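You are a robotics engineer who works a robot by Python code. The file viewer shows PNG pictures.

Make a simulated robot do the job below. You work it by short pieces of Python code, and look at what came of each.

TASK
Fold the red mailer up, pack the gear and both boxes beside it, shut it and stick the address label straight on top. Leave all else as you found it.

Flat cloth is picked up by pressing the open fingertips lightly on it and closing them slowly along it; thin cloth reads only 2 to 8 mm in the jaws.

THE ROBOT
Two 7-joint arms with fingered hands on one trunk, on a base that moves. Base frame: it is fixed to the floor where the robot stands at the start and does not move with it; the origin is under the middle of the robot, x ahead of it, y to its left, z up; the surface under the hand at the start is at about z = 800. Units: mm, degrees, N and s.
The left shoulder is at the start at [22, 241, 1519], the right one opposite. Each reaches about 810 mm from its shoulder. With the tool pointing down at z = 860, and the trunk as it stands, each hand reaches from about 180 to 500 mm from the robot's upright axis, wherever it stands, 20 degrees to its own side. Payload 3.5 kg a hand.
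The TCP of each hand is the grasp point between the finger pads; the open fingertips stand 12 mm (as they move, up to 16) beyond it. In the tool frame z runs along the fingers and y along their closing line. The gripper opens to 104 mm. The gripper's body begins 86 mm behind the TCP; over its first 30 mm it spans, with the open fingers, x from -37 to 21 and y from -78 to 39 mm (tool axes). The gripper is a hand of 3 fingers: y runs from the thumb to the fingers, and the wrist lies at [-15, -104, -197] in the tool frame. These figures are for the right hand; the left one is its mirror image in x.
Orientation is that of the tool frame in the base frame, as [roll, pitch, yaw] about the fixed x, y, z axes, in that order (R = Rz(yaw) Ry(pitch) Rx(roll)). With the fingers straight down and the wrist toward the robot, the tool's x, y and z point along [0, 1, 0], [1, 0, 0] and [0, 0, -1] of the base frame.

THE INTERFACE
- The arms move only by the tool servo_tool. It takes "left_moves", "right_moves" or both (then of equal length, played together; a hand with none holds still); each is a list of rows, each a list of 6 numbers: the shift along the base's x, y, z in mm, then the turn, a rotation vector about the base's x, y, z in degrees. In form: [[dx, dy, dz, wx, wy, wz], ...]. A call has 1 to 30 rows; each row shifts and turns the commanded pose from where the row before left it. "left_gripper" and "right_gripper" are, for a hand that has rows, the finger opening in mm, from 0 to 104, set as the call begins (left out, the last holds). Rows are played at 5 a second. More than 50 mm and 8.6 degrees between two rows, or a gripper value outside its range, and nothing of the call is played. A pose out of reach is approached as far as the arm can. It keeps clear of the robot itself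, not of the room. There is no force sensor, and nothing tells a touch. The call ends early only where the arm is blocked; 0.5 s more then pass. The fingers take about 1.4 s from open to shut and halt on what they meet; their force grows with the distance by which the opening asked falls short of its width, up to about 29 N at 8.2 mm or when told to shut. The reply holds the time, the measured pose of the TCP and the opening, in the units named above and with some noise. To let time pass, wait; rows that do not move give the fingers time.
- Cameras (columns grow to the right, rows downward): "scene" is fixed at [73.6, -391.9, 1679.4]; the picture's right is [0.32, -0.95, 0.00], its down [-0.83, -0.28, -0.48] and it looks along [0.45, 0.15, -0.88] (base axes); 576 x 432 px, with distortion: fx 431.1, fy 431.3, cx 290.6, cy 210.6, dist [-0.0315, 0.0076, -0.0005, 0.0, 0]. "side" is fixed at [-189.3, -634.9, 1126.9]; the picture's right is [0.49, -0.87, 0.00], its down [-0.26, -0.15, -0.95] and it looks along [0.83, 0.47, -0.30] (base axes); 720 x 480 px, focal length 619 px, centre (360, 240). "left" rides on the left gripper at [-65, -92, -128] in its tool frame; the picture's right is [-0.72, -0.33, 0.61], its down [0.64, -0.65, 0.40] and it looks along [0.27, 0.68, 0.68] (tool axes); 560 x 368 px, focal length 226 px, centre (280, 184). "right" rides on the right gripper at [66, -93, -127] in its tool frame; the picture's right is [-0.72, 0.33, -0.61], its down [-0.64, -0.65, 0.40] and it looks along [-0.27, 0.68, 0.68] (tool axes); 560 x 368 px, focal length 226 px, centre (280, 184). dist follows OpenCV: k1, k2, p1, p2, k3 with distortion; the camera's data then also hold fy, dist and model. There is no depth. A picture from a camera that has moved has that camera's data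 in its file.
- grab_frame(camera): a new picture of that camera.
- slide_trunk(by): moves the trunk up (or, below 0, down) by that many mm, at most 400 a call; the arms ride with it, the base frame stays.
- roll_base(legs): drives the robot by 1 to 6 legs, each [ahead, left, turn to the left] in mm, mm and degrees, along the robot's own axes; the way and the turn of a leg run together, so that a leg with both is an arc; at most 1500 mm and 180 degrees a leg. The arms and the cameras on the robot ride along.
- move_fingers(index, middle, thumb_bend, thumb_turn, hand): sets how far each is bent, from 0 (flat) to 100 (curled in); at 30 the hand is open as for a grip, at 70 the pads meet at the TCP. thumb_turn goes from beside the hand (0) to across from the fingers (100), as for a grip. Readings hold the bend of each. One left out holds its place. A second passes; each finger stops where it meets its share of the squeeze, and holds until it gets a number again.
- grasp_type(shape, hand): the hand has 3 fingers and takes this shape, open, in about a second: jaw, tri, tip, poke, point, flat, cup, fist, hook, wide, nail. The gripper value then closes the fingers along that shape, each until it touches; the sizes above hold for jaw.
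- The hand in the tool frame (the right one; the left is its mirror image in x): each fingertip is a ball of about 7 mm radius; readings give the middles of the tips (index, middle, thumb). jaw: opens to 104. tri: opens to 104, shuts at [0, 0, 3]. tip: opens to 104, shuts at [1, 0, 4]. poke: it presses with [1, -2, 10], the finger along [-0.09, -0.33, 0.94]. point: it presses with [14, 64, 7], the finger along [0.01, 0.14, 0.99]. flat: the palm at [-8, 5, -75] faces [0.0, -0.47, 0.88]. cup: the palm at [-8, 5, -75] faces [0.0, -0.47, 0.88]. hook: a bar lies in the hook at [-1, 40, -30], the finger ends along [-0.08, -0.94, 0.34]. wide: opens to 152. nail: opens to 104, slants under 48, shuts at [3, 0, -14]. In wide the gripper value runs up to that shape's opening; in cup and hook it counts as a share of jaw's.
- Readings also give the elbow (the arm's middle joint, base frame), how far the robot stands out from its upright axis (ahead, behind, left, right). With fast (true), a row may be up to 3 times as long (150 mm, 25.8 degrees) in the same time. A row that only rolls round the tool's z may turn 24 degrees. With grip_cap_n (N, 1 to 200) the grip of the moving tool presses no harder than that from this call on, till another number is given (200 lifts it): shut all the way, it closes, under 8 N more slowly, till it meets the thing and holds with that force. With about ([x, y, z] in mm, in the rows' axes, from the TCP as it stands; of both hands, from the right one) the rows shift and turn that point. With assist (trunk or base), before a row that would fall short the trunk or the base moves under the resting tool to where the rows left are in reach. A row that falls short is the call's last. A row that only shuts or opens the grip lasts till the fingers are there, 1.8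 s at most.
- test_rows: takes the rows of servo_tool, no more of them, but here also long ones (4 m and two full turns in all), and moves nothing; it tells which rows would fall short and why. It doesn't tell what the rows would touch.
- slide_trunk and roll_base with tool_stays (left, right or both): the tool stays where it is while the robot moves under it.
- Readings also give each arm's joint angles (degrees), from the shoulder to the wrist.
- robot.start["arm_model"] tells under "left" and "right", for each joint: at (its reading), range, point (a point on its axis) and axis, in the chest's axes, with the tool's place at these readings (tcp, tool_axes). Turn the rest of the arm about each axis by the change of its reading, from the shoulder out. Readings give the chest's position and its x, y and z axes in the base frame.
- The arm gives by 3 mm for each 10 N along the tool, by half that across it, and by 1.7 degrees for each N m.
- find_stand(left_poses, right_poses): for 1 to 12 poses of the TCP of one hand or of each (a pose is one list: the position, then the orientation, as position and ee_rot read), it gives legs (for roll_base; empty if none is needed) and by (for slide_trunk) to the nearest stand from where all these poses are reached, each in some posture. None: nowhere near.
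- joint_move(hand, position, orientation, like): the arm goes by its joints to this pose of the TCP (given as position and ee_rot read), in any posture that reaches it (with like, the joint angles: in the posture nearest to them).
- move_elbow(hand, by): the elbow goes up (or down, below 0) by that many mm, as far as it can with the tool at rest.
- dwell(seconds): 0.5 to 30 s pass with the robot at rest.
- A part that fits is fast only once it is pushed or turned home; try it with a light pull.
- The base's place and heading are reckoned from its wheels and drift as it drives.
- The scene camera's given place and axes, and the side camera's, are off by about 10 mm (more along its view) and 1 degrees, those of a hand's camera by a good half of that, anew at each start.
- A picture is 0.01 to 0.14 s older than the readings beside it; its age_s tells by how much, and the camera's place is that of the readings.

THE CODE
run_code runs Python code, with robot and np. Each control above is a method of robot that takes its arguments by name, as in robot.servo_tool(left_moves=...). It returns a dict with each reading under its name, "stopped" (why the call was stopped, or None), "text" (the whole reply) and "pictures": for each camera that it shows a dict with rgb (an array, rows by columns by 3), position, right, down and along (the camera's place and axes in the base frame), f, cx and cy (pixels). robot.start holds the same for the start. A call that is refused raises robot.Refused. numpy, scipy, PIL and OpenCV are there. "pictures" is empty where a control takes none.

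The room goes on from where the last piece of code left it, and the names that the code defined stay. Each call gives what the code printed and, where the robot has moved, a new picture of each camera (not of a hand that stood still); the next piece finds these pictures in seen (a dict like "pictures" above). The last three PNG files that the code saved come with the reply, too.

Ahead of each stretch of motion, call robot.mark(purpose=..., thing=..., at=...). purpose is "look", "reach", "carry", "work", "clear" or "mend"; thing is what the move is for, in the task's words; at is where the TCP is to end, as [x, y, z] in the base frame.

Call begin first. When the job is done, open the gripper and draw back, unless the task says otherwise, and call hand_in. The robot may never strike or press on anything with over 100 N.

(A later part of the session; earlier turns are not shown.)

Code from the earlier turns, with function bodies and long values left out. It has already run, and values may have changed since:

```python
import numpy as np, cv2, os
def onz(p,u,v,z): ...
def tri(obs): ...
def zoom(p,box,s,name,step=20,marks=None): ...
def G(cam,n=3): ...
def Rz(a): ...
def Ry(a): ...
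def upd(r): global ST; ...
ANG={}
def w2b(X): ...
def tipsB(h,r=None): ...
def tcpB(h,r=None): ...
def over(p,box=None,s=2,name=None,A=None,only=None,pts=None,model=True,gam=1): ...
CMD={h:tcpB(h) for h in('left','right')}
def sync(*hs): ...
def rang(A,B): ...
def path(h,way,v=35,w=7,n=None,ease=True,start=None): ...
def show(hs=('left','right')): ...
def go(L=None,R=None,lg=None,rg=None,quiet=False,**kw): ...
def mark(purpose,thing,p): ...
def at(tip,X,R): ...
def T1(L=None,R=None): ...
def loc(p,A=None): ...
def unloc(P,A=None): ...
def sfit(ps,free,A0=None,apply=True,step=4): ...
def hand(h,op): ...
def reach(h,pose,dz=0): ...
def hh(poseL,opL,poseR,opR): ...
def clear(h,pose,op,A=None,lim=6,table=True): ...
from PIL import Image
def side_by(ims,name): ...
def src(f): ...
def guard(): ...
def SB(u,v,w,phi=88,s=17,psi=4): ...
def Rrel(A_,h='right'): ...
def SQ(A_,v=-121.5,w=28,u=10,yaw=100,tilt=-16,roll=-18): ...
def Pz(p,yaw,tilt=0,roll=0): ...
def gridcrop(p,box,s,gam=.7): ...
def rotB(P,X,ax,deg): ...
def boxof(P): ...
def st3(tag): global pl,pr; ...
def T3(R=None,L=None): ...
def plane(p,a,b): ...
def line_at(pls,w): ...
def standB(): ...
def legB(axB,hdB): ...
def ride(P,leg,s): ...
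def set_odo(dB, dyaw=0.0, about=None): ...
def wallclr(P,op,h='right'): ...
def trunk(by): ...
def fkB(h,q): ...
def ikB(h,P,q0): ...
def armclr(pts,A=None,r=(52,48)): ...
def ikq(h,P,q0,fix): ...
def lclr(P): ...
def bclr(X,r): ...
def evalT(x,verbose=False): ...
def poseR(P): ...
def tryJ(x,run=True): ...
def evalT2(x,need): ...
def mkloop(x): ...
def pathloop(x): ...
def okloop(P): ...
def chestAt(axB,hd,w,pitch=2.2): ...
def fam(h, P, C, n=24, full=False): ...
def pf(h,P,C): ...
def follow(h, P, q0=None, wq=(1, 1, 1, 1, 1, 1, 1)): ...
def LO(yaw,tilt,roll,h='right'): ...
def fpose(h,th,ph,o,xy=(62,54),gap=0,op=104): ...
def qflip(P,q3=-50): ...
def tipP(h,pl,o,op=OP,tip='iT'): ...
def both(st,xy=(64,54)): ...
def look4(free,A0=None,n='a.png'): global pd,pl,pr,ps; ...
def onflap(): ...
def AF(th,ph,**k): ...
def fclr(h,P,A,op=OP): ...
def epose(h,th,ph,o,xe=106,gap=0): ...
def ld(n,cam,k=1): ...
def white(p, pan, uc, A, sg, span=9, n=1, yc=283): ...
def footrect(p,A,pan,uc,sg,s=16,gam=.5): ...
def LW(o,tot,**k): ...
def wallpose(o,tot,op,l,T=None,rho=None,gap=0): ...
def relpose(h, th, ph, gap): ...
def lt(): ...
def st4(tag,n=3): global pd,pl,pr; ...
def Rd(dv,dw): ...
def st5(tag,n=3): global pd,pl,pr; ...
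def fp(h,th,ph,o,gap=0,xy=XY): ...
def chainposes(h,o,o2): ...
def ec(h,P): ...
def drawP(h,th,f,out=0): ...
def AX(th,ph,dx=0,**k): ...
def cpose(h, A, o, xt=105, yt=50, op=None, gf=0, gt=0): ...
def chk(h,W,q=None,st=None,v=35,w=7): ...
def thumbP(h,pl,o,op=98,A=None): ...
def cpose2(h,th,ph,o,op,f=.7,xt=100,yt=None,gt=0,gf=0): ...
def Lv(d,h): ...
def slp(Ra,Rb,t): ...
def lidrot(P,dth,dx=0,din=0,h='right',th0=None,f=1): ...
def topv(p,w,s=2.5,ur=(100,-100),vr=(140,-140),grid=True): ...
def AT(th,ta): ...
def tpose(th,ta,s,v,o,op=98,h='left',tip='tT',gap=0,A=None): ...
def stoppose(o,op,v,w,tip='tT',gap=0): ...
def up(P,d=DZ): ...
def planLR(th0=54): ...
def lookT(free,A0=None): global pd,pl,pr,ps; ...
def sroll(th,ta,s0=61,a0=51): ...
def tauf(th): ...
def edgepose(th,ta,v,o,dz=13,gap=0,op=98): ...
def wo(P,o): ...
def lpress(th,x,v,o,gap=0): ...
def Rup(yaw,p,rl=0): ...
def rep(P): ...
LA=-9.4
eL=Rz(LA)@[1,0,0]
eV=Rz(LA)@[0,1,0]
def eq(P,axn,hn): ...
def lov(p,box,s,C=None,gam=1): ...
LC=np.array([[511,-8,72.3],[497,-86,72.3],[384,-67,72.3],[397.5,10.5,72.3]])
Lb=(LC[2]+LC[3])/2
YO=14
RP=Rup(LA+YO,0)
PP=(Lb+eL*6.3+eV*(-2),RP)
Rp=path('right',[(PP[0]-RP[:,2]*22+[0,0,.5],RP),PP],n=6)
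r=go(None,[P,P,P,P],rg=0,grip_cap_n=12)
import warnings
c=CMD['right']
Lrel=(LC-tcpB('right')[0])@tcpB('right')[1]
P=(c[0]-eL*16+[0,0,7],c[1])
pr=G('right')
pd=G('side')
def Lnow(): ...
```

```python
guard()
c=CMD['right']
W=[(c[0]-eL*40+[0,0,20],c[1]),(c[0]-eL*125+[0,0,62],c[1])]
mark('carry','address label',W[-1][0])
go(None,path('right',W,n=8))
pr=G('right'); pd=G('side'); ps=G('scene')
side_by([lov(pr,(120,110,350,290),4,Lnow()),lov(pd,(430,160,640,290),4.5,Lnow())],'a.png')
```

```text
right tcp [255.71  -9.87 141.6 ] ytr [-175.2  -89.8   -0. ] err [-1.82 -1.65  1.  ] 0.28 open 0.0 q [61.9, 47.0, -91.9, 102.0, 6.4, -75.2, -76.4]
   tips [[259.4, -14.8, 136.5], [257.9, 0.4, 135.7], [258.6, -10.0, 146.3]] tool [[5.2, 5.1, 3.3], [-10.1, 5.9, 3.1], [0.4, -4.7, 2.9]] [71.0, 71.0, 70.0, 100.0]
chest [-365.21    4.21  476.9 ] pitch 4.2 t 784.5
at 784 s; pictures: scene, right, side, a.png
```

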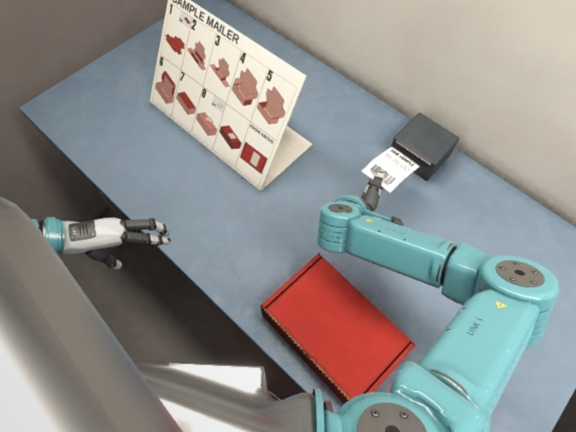

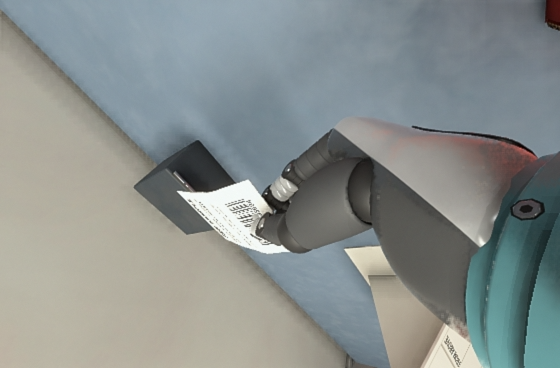

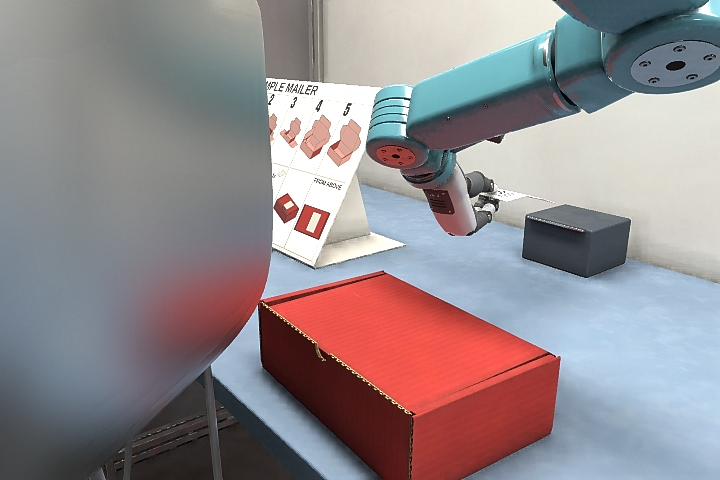

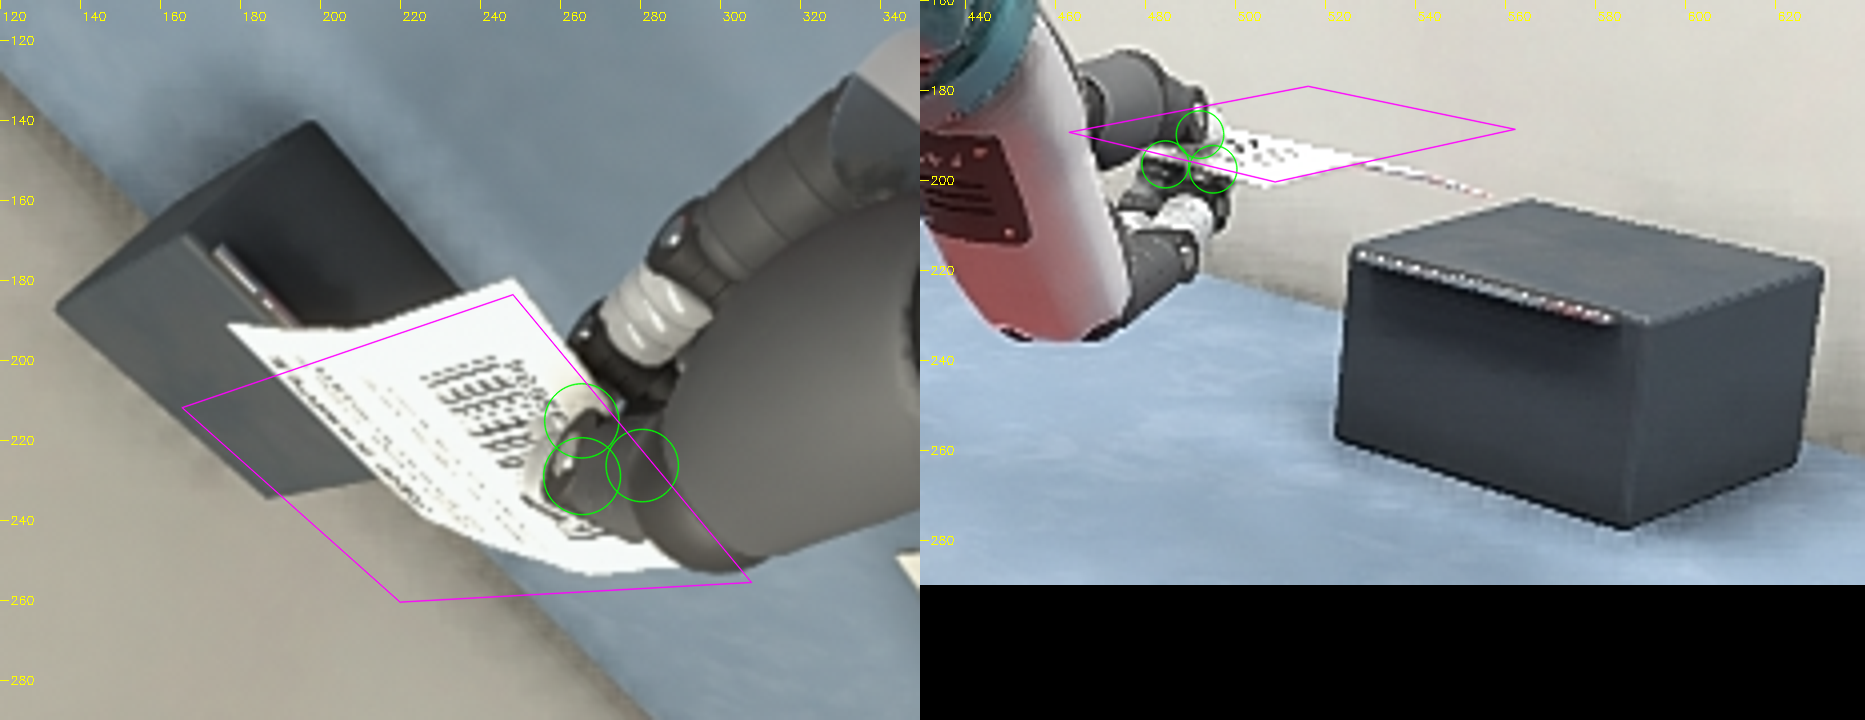

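```python
guard()
side_by([Image.fromarray(over(ps,(352,138,432,202),s=11,model=False)),Image.fromarray(over(pr,(165,168,305,268),s=7,model=False))],'a.png')
ax0,h0=standB(); tcp,Rn=tcpB('right')
c=CMD['right']; RM=Rup(-13.7+YO,5); PM=(np.array([135,-45,148.]),RM)
qr=follow('right',path('right',[PM]))[-1][0]; print('mid',qr.round())
for S2 in[(np.array([-490.,-25]),3.),(np.array([-500.,-10]),-2.),(np.array([-510.,0]),0.)]:
    r=follow('right',[eq(PM,ax0+(S2[0]-ax0)*s,h0+(S2[1]-h0)*s) for s in np.linspace(.1,1,10)],qr); q=r[-1][0]; print(S2,'after drive',q.round(),round(max(x[1] for x in r),1))
    Pp=(loc([-48,0,108]),Rup(-13.7+YO,12)); Pb=(loc([-75,0,108]),Pp[1])
    for x in chk('right',[eq(Pp,*S2),eq(Pb,*S2)],q=q,st=eq(PM,*S2)): print('   R',x, 'wrist-axis',round(np.linalg.norm(fkB('right',x[0])[1][5,:2]-ax0)))
    for o in[(55,25,5),(70,25,0)]:
        PLs=[at(hand('left',98)['tT'][0,:3],loc([u,0,86]),LO(*o,'left')) for u in(45,-45)]
        print('   L',o,[round(reach('left',eq(P,*S2))) for P in PLs],chk('left',[eq(P,*S2) for P in PLs]),hh(PLs[0],98,Pp,0))
```

```text
mid [ 56.  50. -94. 126.   5. -98. -68.]
(array([-490.,  -25.]), 3.0) after drive [ 68.  11. -92.  77.  16. -68. -93.] 0.0
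   R ([55, 21, -101, 118, 6, -97, -77], 'e', 0.0, 'dq', 8, 'q6', 73) wrist-axis 237
   R ([53, 19, -103, 120, 4, -101, -76], 'e', 0.0, 'dq', 4, 'q6', 101) wrist-axis 209
   L (55, 25, 5) [535, 457] [([41, -9, -32, 58, -118, 53, 125], 'e', 0.0, 'dq', 12, 'q6', 53), ([25, -1, -36, 88, -127, 57, 139], 'e', 0.0, 'dq', 12, 'q6', 54)] ('cam/t', 45.1)
   L (70, 25, 0) [549, 470] [([46, -10, -33, 51, -109, 60, 109], 'e', 0.0, 'dq', 15, 'q6', 60), ([29, 0, -37, 84, -117, 62, 125], 'e', 0.0, 'dq', 13, 'q6', 61)] ('cam/t', 58.0)
(array([-500.,  -10.]), -2.0) after drive [ 69.   6. -92.  70.  18. -63. -97.] 0.0
   R ([57, 20, -101, 115, 7, -92, -81], 'e', 0.0, 'dq', 9, 'q6', 68) wrist-axis 252
   R ([55, 19, -102, 118, 5, -96, -79], 'e', 0.0, 'dq', 4, 'q6', 96) wrist-axis 227
   L (55, 25, 5) [530, 452] [([40, -6, -30, 61, -119, 52, 128], 'e', 0.0, 'dq', 11, 'q6', 52), ([24, 1, -33, 90, -129, 56, 141], 'e', 0.0, 'dq', 11, 'q6', 53)] ('cam/t', 45.1)
   L (70, 25, 0) [544, 465] [([45, -7, -32, 54, -110, 58, 112], 'e', 0.0, 'dq', 13, 'q6', 58), ([28, 2, -35, 86, -118, 61, 127], 'e', 0.0, 'dq', 13, 'q6', 59)] ('cam/t', 58.0)
(array([-510.,    0.]), 0.0) after drive [ 69.  10. -92.  71.  18. -62. -97.] 0.0
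   R ([57, 24, -100, 116, 7, -91, -81], 'e', 0.0, 'dq', 9, 'q6', 67) wrist-axis 265
   R ([55, 22, -102, 119, 5, -95, -79], 'e', 0.0, 'dq', 4, 'q6', 95) wrist-axis 234
   L (55, 25, 5) [550, 471] [([45, -11, -30, 50, -117, 50, 123], 'e', 0.0, 'dq', 13, 'q6', 50), ([27, -2, -35, 84, -128, 55, 139], 'e', 0.0, 'dq', 13, 'q6', 52)] ('cam/t', 45.1)
   L (70, 25, 0) [563, 484] [([50, -12, -31, 41, -108, 57, 106], 'e', 0.0, 'dq', 17, 'q6', 57), ([31, -2, -36, 79, -118, 60, 125], 'e', 0.0, 'dq', 16, 'q6', 59)] ('cam/t', 58.0)
at 784 s; pictures: a.png
```

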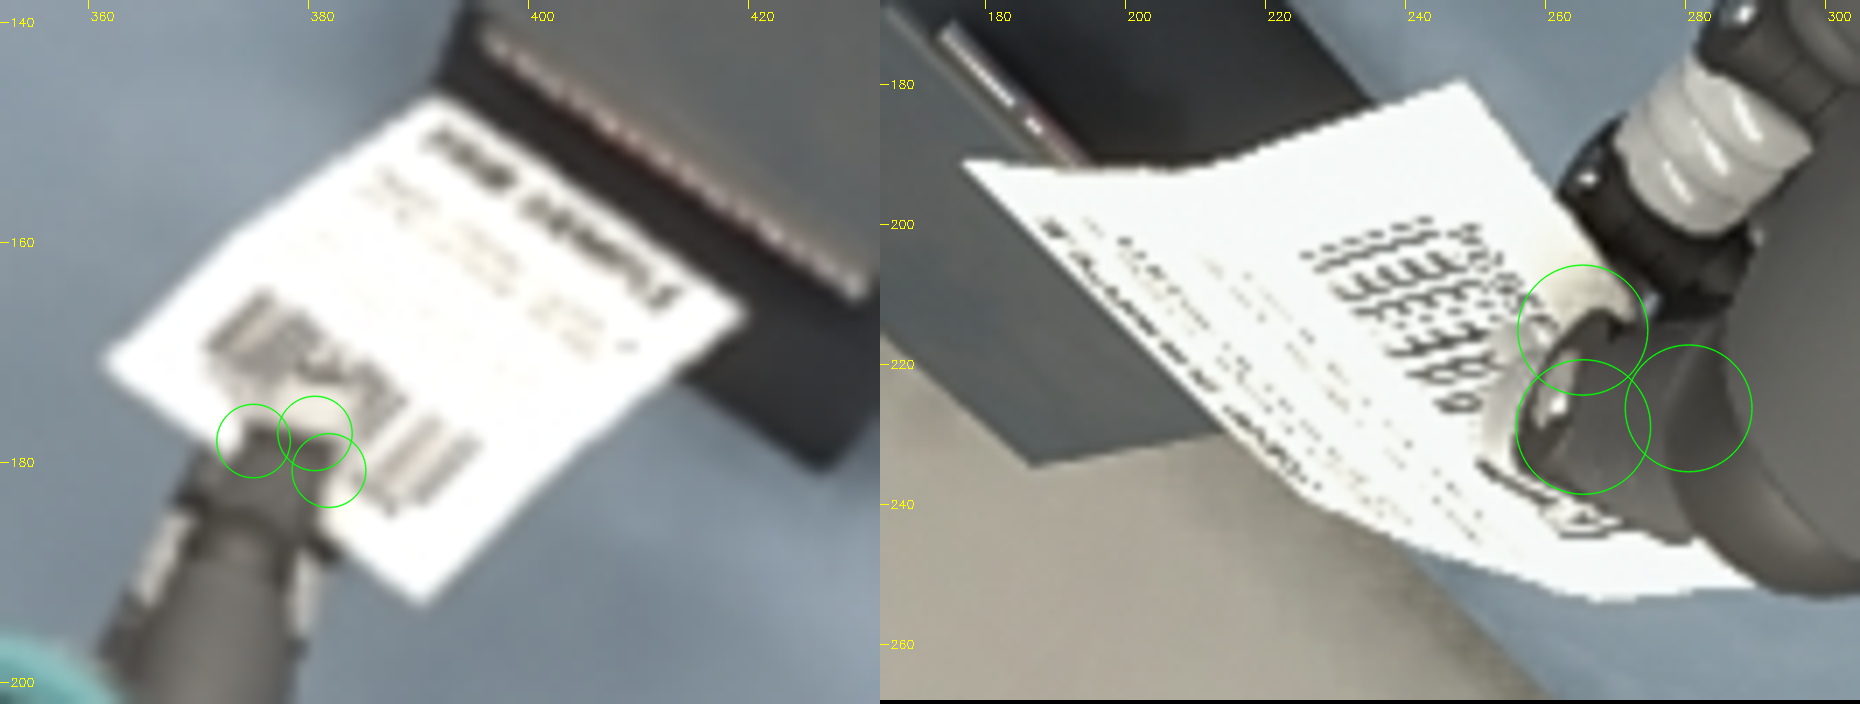

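```python
guard()
for nm,obs in dict(TR=[(pr,176.7,191),(ps,419.7,166.5)],BR=[(pr,248.2,179.3),(ps,390.3,193.2)],TL=[(pr,226,238.7),(ps,391.3,146.5)]).items():
    X,e=tri(obs); print(nm,w2b(X).round(1),((w2b(X)-tcp)@Rn).round(1),e)
print('BL',((w2b(onz(ps,361.3,170.8,801+141))-tcp)@Rn).round(1))
S2=(np.array([-515.,-5]),-6.)
mark('carry','address label',PM[0])
go(None,path('right',[PM],v=25),quiet=True)
leg=legB(*S2); print(leg,[ride(CMD['left'],leg,s)[0][0].round() for s in(.3,.6,1)])
r=upd(robot.roll_base(legs=[list(map(float,leg))],tool_stays='right')); print(r['stopped'])
cr=CMD['right']; sync(); print('right moved',(CMD['right'][0]-cr[0]).round(1),round(rang(cr[1],CMD['right'][1]),2)); show(['left','right']); print(standB())
pr=G('right'); pl=G('left'); pd=G('side'); ps=G('scene')
A_=sfit([ps,pd],['du','dv','yaw'],apply=False); B_=sfit([pl],['du','dv','yaw'],apply=False)
side_by([Image.fromarray(over(pl,s=1.6,gam=.7)),Image.fromarray(over(pr,s=1.6,gam=.7))],'b.png')
```

```text
TR [350.  -67.3 119.3] [65.2 22.  89.2] [array([1.8, 1.7]), array([1. , 0.6])]
BR [242.6 -44.6 136.4] [ 33.5   5.2 -15.9] [array([2.1, 0.7]), array([0.7, 0. ])]
TL [369.1  10.  115.1] [-10.3  26.1 114.8] [array([2.1, 0.7]), array([1.1, 0. ])]
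BL [-42.    0.6   2.2]
[-123.94925508180302, 31.44934771953887, -36.5] [array([-124.,  226.,  149.]), array([-122.,  165.,  149.]), array([-137.,   84.,  149.])]
None
right moved [-0.6 -6.9 -0.5] 0.54
left tcp [-135.94   79.45  147.7 ] ytr [-74.25  23.99  -2.08] err [0. 0. 0.] 0.0 open 96.9 q [3.2, 32.9, -10.5, 120.5, -103.5, 63.9, 135.2]
   tips [[-127.6, 26.8, 166.7], [-110.6, 31.6, 165.7], [-149.8, 128.6, 122.2]] tool [[-6.1, 56.1, 4.4], [11.6, 55.7, 4.7], [0.1, -57.0, 2.6]] [32.0, 32.0, 33.0, 98.0]
right tcp [134.4  -51.88 147.5 ] ytr [177.52 -85.    -2.29] err [0. 0. 0.] 0.0 open 0.0 q [68.7, -1.5, -91.2, 58.4, 19.8, -56.0, -102.9]
   tips [[137.4, -59.0, 141.9], [136.6, -41.7, 142.6], [137.3, -53.3, 153.5]] tool [[7.1, 5.3, 3.5], [-10.2, 4.7, 2.6], [1.4, -6.2, 2.4]] [71.0, 71.0, 70.0, 100.0]
chest [-489.89   -9.    477.2 ] pitch 4.2 t 792.3
(array([-518.73,   -4.27]), np.float64(-7.0))
{'du': -36.8, 'dv': -86.4, 'yaw': -13.7} cost 439 -> 437
{'du': -37.2, 'dv': -85.6, 'yaw': -13.0} cost 27 -> 11
at 792 s; pictures: scene, right, left, side, b.png
```

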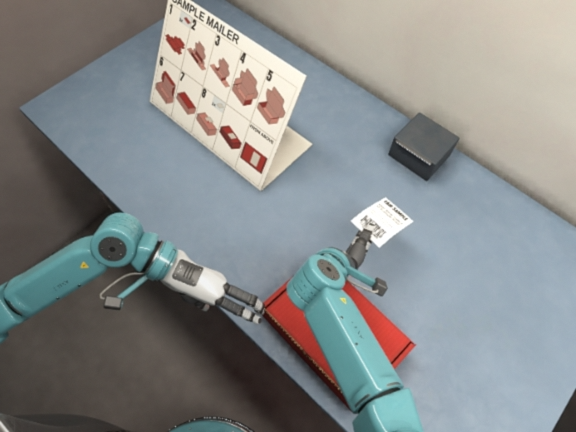

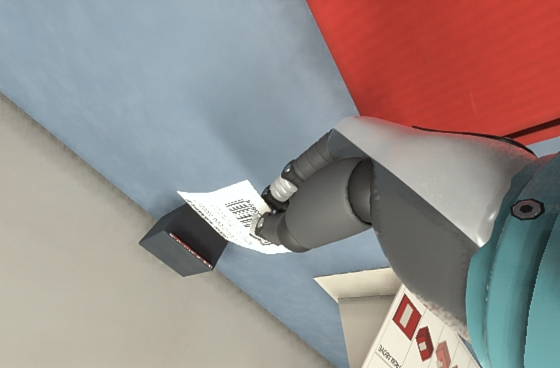

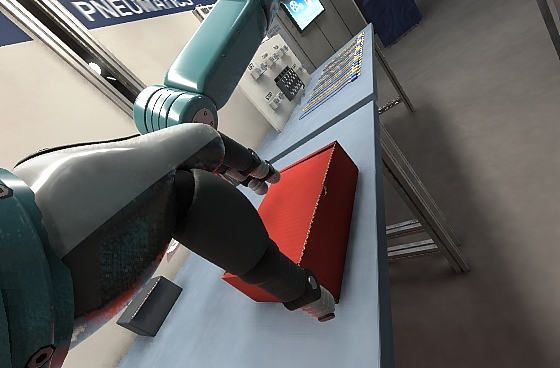

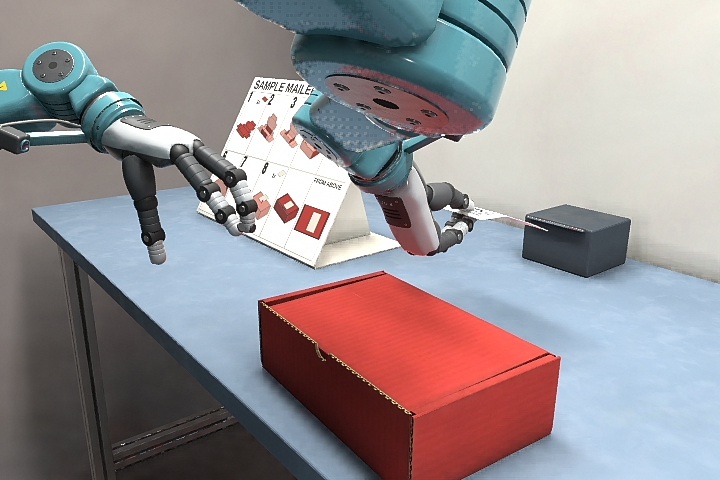

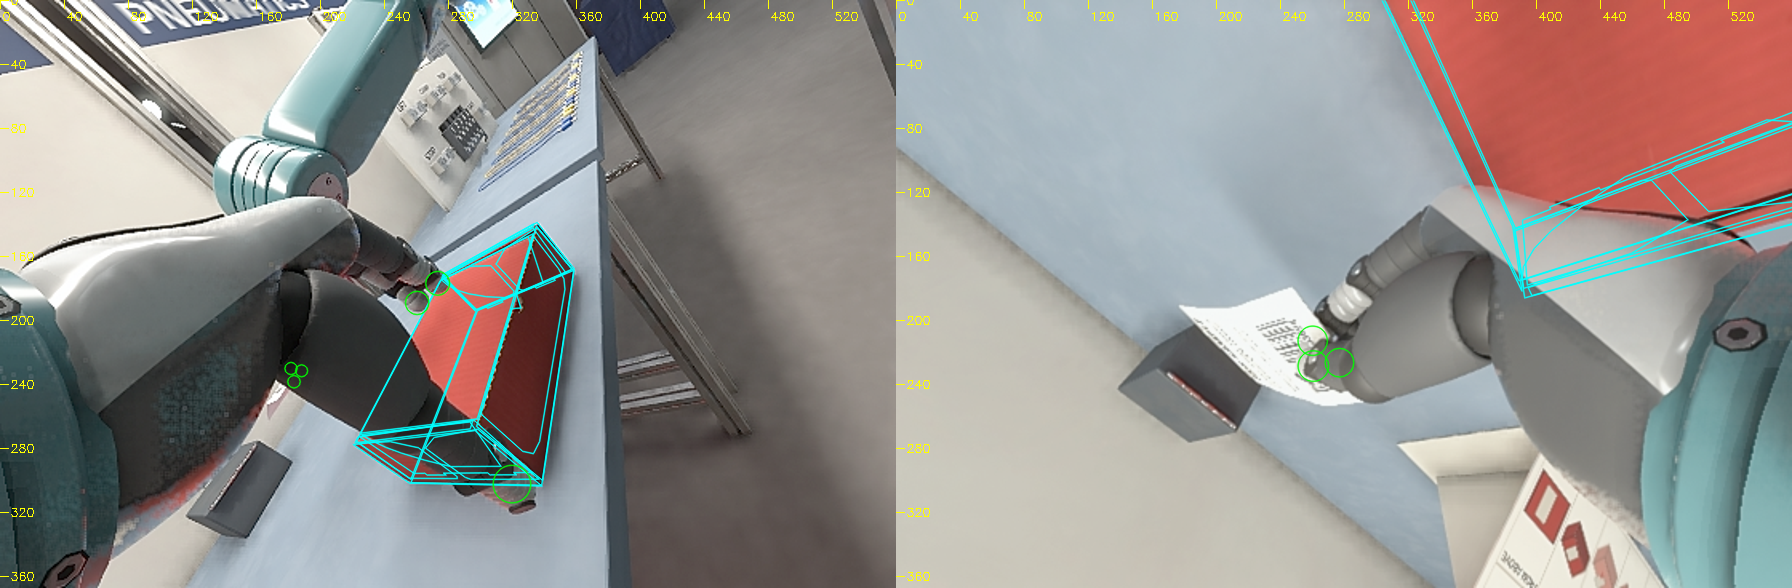

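```python
guard()
LH=dict(o=np.array([-4.3,1.2,-7.]),a=15.)
def Lpose(un,hn,p,v=0,dy=0):
    R=Rz(ANG['yaw']+dy)@Ry(p)@Rup(LH['a'],0)
    return at(LH['o'],loc([un,v,hn]),R)
print((Ry(10)@[1,0,0]).round(2))
def chain(un,hn,p,a=(2,20,27)):
    X=[np.array([un,hn])]
    for k in a: X.append(X[-1]+38.3*np.array([np.cos(np.radians(p+k)),-np.sin(np.radians(p+k))]))
    return np.array(X)
print(chain(-41,143,12).round(1))
Ppre=Lpose(-41,143,12); Pfin=Lpose(-50,101.5,25)
W=[(CMD['right'][0]*.5+Ppre[0]*.5+[0,0,10],slp(CMD['right'][1],Ppre[1],.5)),Ppre]
for x in chk('right',W+[Pfin,(Pfin[0]-Pfin[1][:,2]*45,Pfin[1])]): print(x,round(np.linalg.norm(fkB('right',x[0])[1][5,:2]-standB()[0])))
print(clear('right',Pfin,0,lim=14),hh(CMD['left'],98,Ppre,0),hh(CMD['left'],98,Pfin,0))
Rp=path('right',W,v=25); print(len(Rp),[clear('right',P,0,lim=20) for P in Rp]); print(T1(None,Rp+path('right',[Pfin],start=Ppre)))
```

```text
[ 0.98  0.   -0.17]
[[-41.  143. ]
 [ -3.8 133.7]
 [ 28.6 113.4]
 [ 58.4  89.3]]
([66, 12, -92, 92, 17, -74, -95], 'e', 0.0, 'dq', 13, 'q6', 63) 375
([61, 20, -96, 114, 13, -85, -87], 'e', 0.0, 'dq', 8, 'q6', 78) 286
([60, 20, -93, 109, 26, -79, -91], 'e', 0.0, 'dq', 7, 'q6', 79) 311
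([59, 22, -94, 119, 24, -86, -87], 'e', 0.0, 'dq', 5, 'q6', 82) 273
{'i-F': 3.1, 'i-lid': 7.1, 'i-tuck': 7.6, 'm-F': 7.8, 'iT-lid': 9.4, 'm-lid': 9.7, 'm-tuck': 10.0, 'mT-lid': 11.3} ('iT/palm', 74.8) ('iT/palm', 77.2)
11 [{}, {}, {}, {}, {}, {}, {}, {}, {}, {}, {}]
every row is in reach
at 792 s; pictures: scene, side
```

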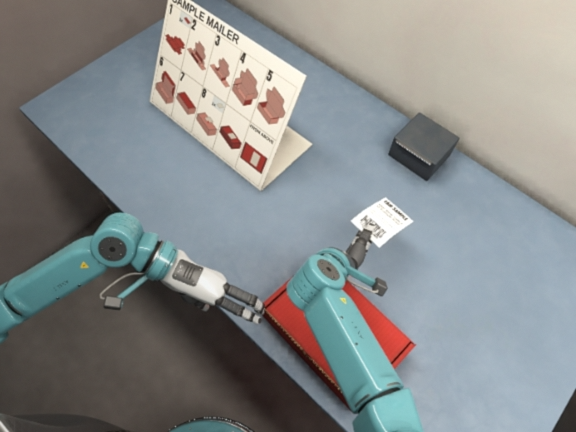

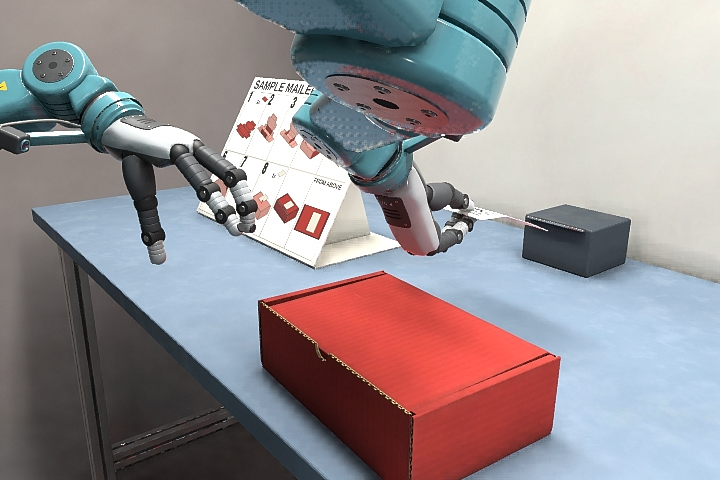

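```python
guard()
Ppre=Lpose(-41,150,12)
W=[(CMD['right'][0]*.5+Ppre[0]*.5+[0,0,12],slp(CMD['right'][1],Ppre[1],.5)),Ppre]
mark('carry','address label',Ppre[0])
go(None,path('right',W,n=12))
pr=G('right'); pl=G('left'); pd=G('side'); ps=G('scene')
def tgt(): return np.array([loc([2+a,b,76]) for a,b in[(57.4,39.5),(57.4,-39.5),(-57.4,-39.5),(-57.4,39.5)]])
lov(ps,(250,240,430,420),5.5,tgt()).save('a.png'); lov(pr,(60,0,400,330),3,tgt()).save('b.png'); side_by([lov(pl,(150,120,370,320),4,tgt()),lov(pd,(280,220,500,400),4.4,tgt())],'c.png')
```

```text
right tcp [-70.23 -80.67 149.9 ] ytr [166.06 -77.9  -14.95] err [-0.77  0.17  0.36] 0.3 open 0.0 q [61.5, 20.3, -95.1, 115.5, 13.7, -86.5, -87.8]
   tips [[-67.8, -87.4, 143.6], [-68.8, -70.2, 145.3], [-66.6, -82.3, 155.4]] tool [[7.1, 5.3, 3.5], [-10.2, 4.7, 2.6], [1.4, -6.2, 2.4]] [71.0, 71.0, 70.0, 100.0]
chest [-490.37   -8.71  477.2 ] pitch 4.2 t 795.1
at 795 s; pictures: scene, right, side, a.png, b.png, c.png
```

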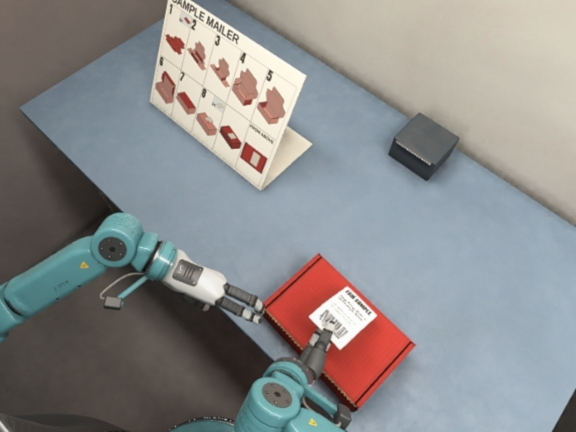

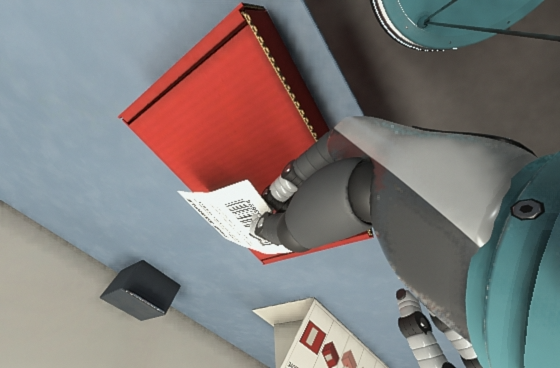

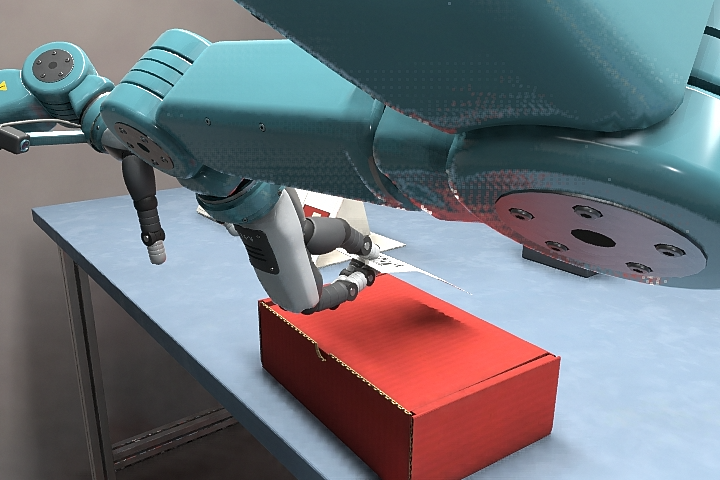

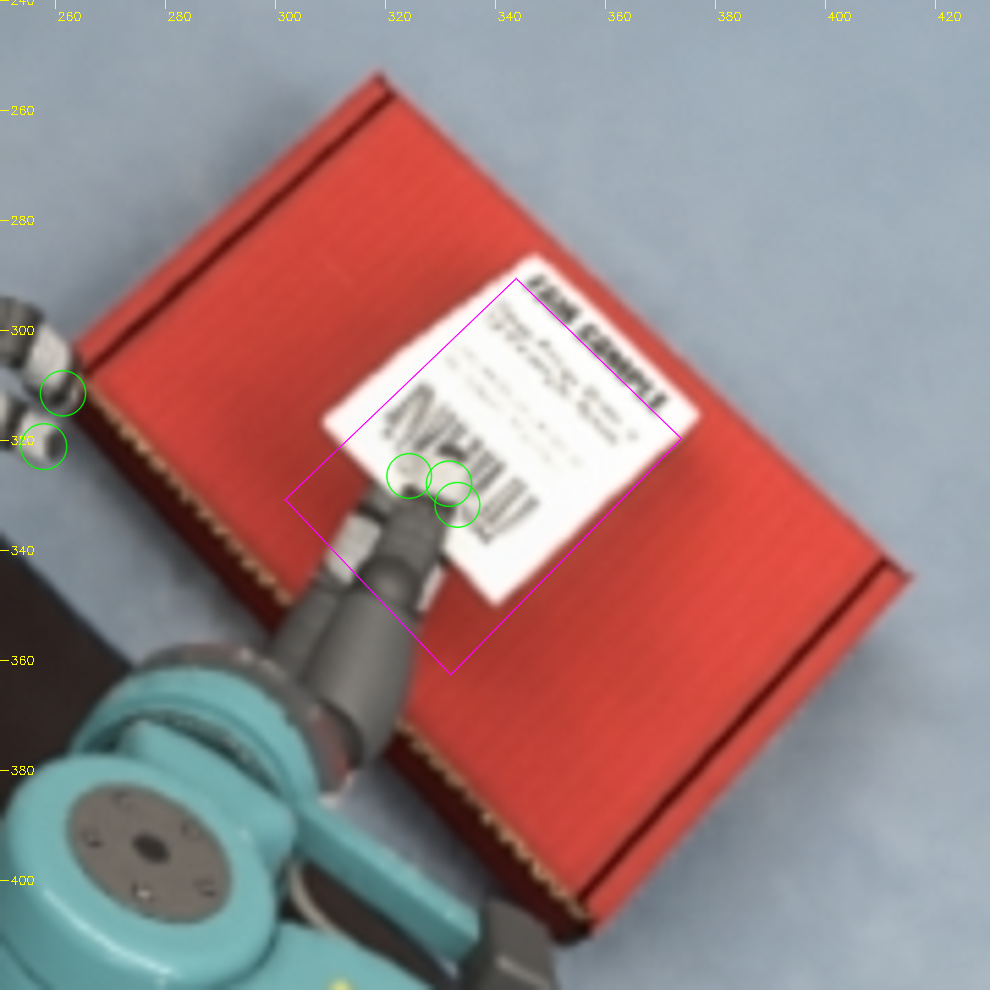

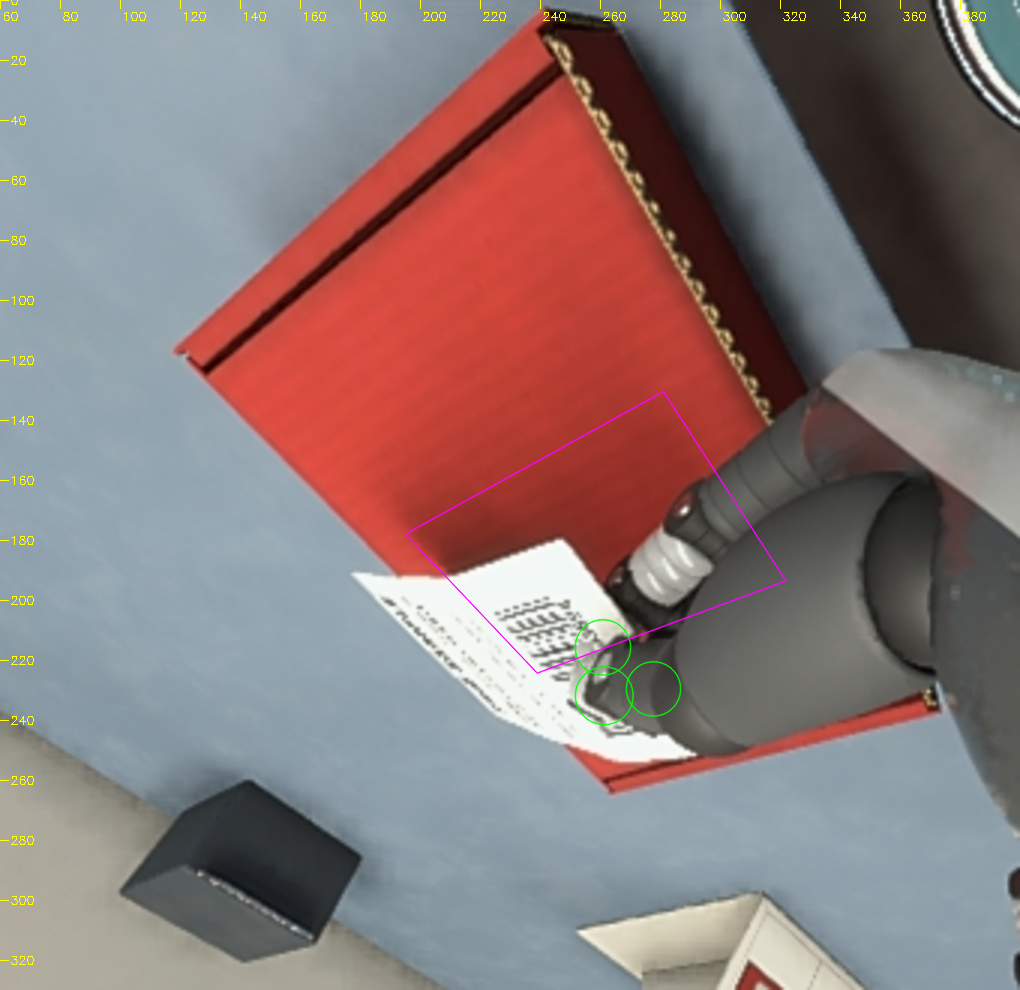

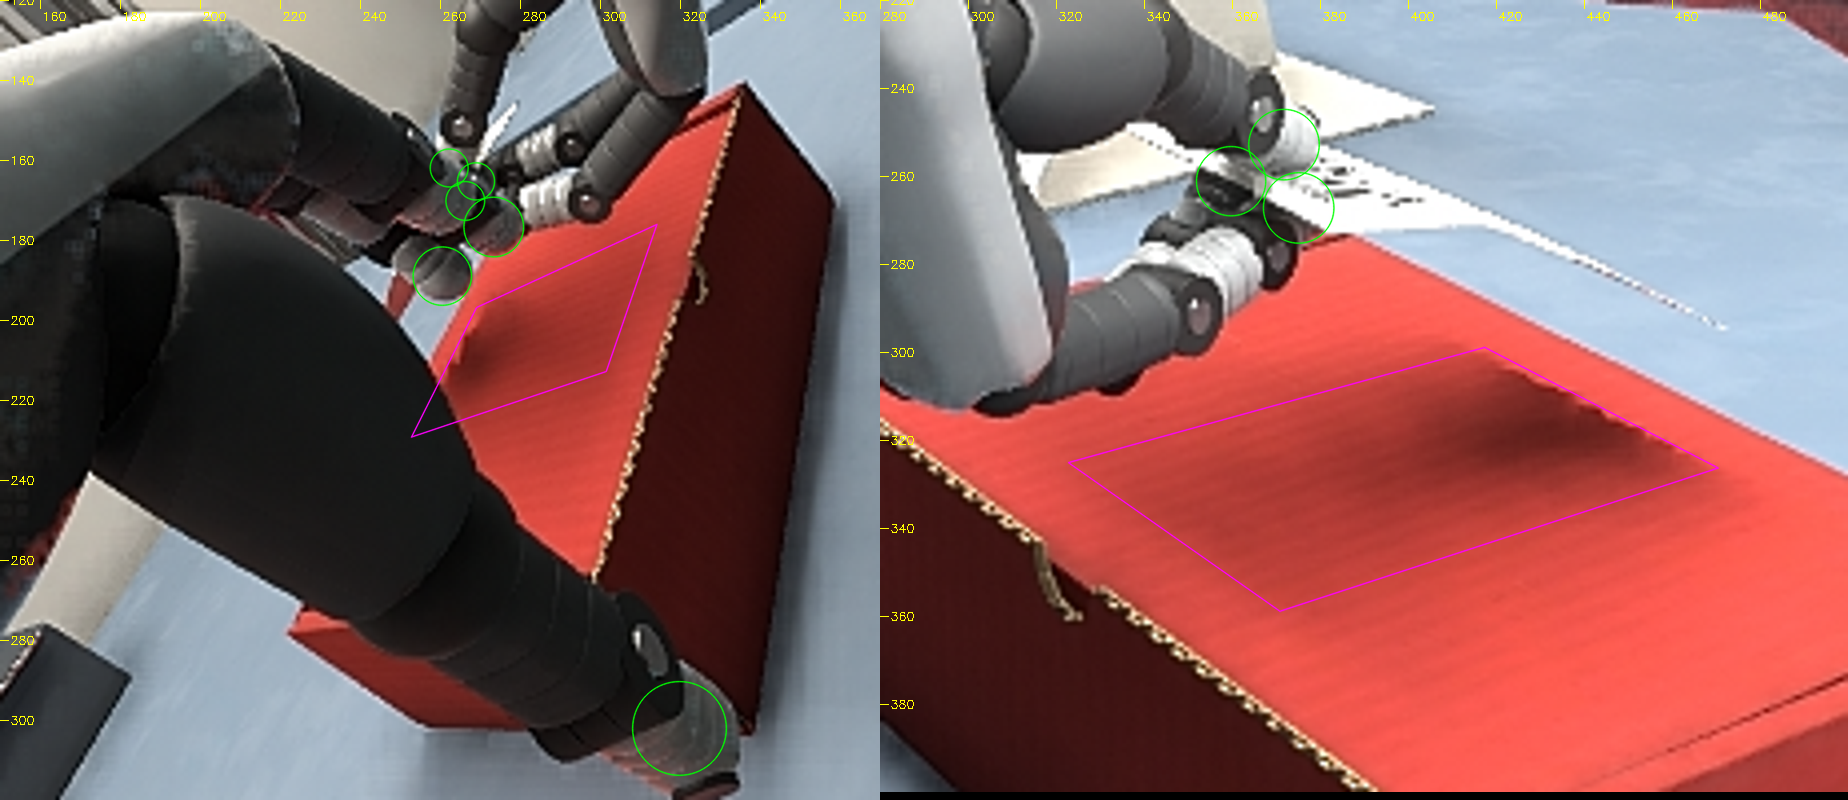

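```python
guard()
print(src(zoom))
def lz(p,u,v,w): return unloc(w2b(onz(p,u,v,801+w)))
gaps=[lz(ps,u,v,75.5) for u,v in[(321.6,256.7),(266,307.6),(411.1,342.2),(355.5,404)]]; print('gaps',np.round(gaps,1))
print('box angle',[round(np.degrees(np.arctan2(a[1]-b[1],a[0]-b[0])),2) for a,b in[(gaps[0],gaps[1]),(gaps[2],gaps[3])]],round(np.degrees(np.arctan2(gaps[2][0]-gaps[0][0],gaps[0][1]-gaps[2][1])),2))
g2=[lz(pr,u,v,75.5) for u,v in[(128,124),(247,22),(262.5,260.5),(368,231)]]; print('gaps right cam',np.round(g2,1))
for nm,obs in dict(TR=[(pr,177,191),(ps,377.6,315.1),(pd,472.5,295)],BR=[(pr,248,179.4),(ps,340.4,350.4)],TL=[(pr,226,239),(ps,347.6,285.8)]).items():
    X,e=tri(obs); print(nm,unloc(w2b(X)).round(1),e)
for w in(99,102): print(w,lz(ps,347.6,285.8,w).round(1),lz(ps,377.6,315.1,w).round(1),'| R',lz(pr,226,239,w).round(1),lz(pr,177,191,w).round(1))
for w in(148,150): print(w,lz(ps,308.2,316.7,w).round(1),lz(ps,340.4,350.4,w).round(1),'| R',lz(pr,248,179.4,w).round(1))
```

```text
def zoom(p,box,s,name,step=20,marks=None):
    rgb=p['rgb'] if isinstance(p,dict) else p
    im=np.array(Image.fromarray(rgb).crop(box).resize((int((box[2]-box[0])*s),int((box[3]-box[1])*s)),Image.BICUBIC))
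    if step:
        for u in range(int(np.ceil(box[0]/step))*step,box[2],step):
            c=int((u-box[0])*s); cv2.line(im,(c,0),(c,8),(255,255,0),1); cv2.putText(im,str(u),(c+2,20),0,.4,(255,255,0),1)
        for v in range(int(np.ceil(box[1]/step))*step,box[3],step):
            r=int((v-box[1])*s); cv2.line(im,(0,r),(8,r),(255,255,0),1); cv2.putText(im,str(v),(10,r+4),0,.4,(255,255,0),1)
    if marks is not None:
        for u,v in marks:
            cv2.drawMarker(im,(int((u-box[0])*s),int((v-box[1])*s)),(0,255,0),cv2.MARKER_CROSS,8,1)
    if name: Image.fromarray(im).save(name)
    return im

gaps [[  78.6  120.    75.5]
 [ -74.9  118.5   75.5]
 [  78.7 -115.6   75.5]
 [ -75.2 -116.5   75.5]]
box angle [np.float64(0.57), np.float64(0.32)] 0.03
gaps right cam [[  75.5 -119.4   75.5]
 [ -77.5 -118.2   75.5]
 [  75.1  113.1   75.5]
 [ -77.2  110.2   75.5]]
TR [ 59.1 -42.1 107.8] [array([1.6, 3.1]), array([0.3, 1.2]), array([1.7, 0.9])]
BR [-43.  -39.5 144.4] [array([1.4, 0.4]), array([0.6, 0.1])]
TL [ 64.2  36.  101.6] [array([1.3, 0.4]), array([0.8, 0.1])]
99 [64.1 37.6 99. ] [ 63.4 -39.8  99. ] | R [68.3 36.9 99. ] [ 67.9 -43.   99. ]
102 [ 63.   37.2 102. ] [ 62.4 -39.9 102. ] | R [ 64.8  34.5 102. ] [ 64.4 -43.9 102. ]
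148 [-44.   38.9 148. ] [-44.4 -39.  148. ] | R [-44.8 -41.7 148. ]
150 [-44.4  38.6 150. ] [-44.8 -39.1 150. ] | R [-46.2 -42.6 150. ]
at 795 s; pictures: none, as the robot has not moved
```

```python
guard()
dv_,dy_=1.5,0.7
WR=[Lpose(-43.3,132,12,dv_,dy_),Lpose(-43.5,121,12,dv_,dy_),Lpose(-46,111,17,dv_,dy_),Lpose(-47.3,102,25,dv_,dy_)]
opP=26
def lidw(u): return 77.3-(80-u)*np.tan(np.radians(1.6))
def press(u,d,o=(52,2,0),v=0): return (loc([u,v,lidw(u)+13.5-d]),LO(*o,'left'))
for o in[(52,2,0),(45,2,0),(60,2,0)]:
    WL=[(loc([-10,95,150]),LO(o[0],12,0,'left')),press(36,-22,o),press(36,3.5,o),press(2,3.5,o),press(-34,3.5,o)]
    print(o,[round(reach('left',P)) for P in WL],hh(WL[1],opP,WR[-1],0),hh(WL[2],opP,WR[-1],0),[unloc(WL[2][0]+WL[2][1]@hand('left',opP)[k][0,:3]).round().tolist() for k in('iT','mT','tT')])
    for x in chk('left',WL)[1:]: print('   ',x)
    r=follow('right',[WR[-1]]); pr_=fkB('right',r[0][0])[1]; pl_=fkB('left',chk('left',WL[:3])[-1][0])[1]; print('   wrists',round(np.linalg.norm(pr_[5]-pl_[5])))
print(clear('right',WR[-1],0,lim=10))
```

```text
(52, 2, 0) [413, 494, 503, 473, 443] ('cam/wrist', 31.0) ('cam/palm', 29.8) [[44.0, -20.0, 83.0], [57.0, -9.0, 83.0], [23.0, 16.0, 82.0]]
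    ([42, 1, -36, 76, -142, 70, 157], 'e', 0.0, 'dq', 8, 'q6', 70)
    ([41, 1, -37, 72, -142, 66, 155], 'e', 0.0, 'dq', 4, 'q6', 66)
    ([36, 3, -38, 83, -145, 69, 159], 'e', 0.0, 'dq', 11, 'q6', 69)
    ([30, 6, -39, 93, -147, 71, 162], 'e', 0.0, 'dq', 5, 'q6', 70)
   wrists 204
(45, 2, 0) [400, 485, 495, 465, 435] ('cam/wrist', 18.3) ('cam/palm', 16.8) [[46.0, -18.0, 83.0], [58.0, -6.0, 83.0], [21.0, 15.0, 82.0]]
    ([40, 0, -35, 79, -150, 71, 164], 'e', 0.0, 'dq', 8, 'q6', 71)
    ([38, -1, -35, 75, -150, 66, 162], 'e', 0.0, 'dq', 4, 'q6', 66)
    ([33, 2, -36, 86, -152, 70, 166], 'e', 0.0, 'dq', 10, 'q6', 70)
    ([27, 4, -37, 95, -154, 72, 169], 'e', 0.0, 'dq', 5, 'q6', 71)
   wrists 188
(60, 2, 0) [430, 505, 514, 484, 453] ('t/tT', 46.4) ('t/tT', 42.2) [[41.0, -20.0, 83.0], [56.0, -12.0, 83.0], [26.0, 18.0, 82.0]]
    ([46, 2, -38, 71, -134, 70, 148], 'e', 0.0, 'dq', 8, 'q6', 70)
    ([44, 1, -38, 68, -134, 67, 145], 'e', 0.0, 'dq', 4, 'q6', 67)
    ([39, 4, -39, 79, -137, 69, 150], 'e', 0.0, 'dq', 11, 'q6', 69)
    ([33, 7, -40, 90, -139, 71, 154], 'e', 0.0, 'dq', 5, 'q6', 70)
   wrists 216
{'i-F': 3.6, 'i-lid': 7.4, 'i-tuck': 7.8, 'm-F': 8.0, 'iT-lid': 9.8, 'm-lid': 9.9}
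at 795 s; pictures: none, as the robot has not moved
```

```python
guard()
oP=(62,2,0)
Rp=path('right',WR,n=12); PLm=(loc([0,92,142]),LO(62,10,0,'left')); Lp=path('left',[PLm],n=12)
print(min(hh(a,60,b,0)[1] for a,b in zip(Lp,Rp)),[clear('left',P,60,lim=15) for P in Lp[::3]])
mark('carry','address label',Rp[-1][0])
go(Lp,Rp,lg=opP)
pr=G('right'); pl=G('left'); pd=G('side'); ps=G('scene')
def tgt(): return np.array([loc([1.8+a,1.5+b,76]) for a,b in[(57.4,39.5),(57.4,-39.5),(-57.4,-39.5),(-57.4,39.5)]])
lov(ps,(250,240,430,420),5.5,tgt()).save('a.png'); side_by([lov(pr,(120,100,340,300),4,tgt()),lov(pd,(280,220,500,400),4.4,tgt())],'c.png'); lov(pl,(180,60,460,320),3.5,tgt()).save('b.png')
```

```text
63.4 [{}, {}, {}, {}]
left tcp [-16.36   4.07 143.2 ] ytr [-75.78   9.8   -0.1 ] err [-1.35  1.09  1.2 ] 0.25 open 24.3 q [36.5, 18.2, -28.8, 91.7, -119.8, 73.7, 142.5]
   tips [[-17.5, -17.2, 143.1], [-0.5, -13.6, 142.6], [-22.1, 24.0, 136.7]] tool [[-6.3, 20.0, 3.6], [11.0, 20.6, 4.1], [-0.7, -21.5, 2.9]] [60.0, 60.0, 60.0, 100.0]
right tcp [-77.18 -78.19  99.7 ] ytr [167.22 -64.89 -14.5 ] err [-1.71 -0.45 -0.06] 0.33 open 0.0 q [60.1, 20.7, -92.8, 108.7, 26.6, -78.2, -92.1]
   tips [[-76.1, -84.6, 92.7], [-76.8, -67.5, 95.5], [-72.4, -80.0, 104.2]] tool [[7.1, 5.3, 3.5], [-10.2, 4.7, 2.6], [1.4, -6.2, 2.4]] [71.0, 71.0, 70.0, 100.0]
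chest [-490.15   -8.76  477.2 ] pitch 4.2 t 797.9
at 798 s; pictures: scene, right, left, side, a.png, c.png, b.png
```

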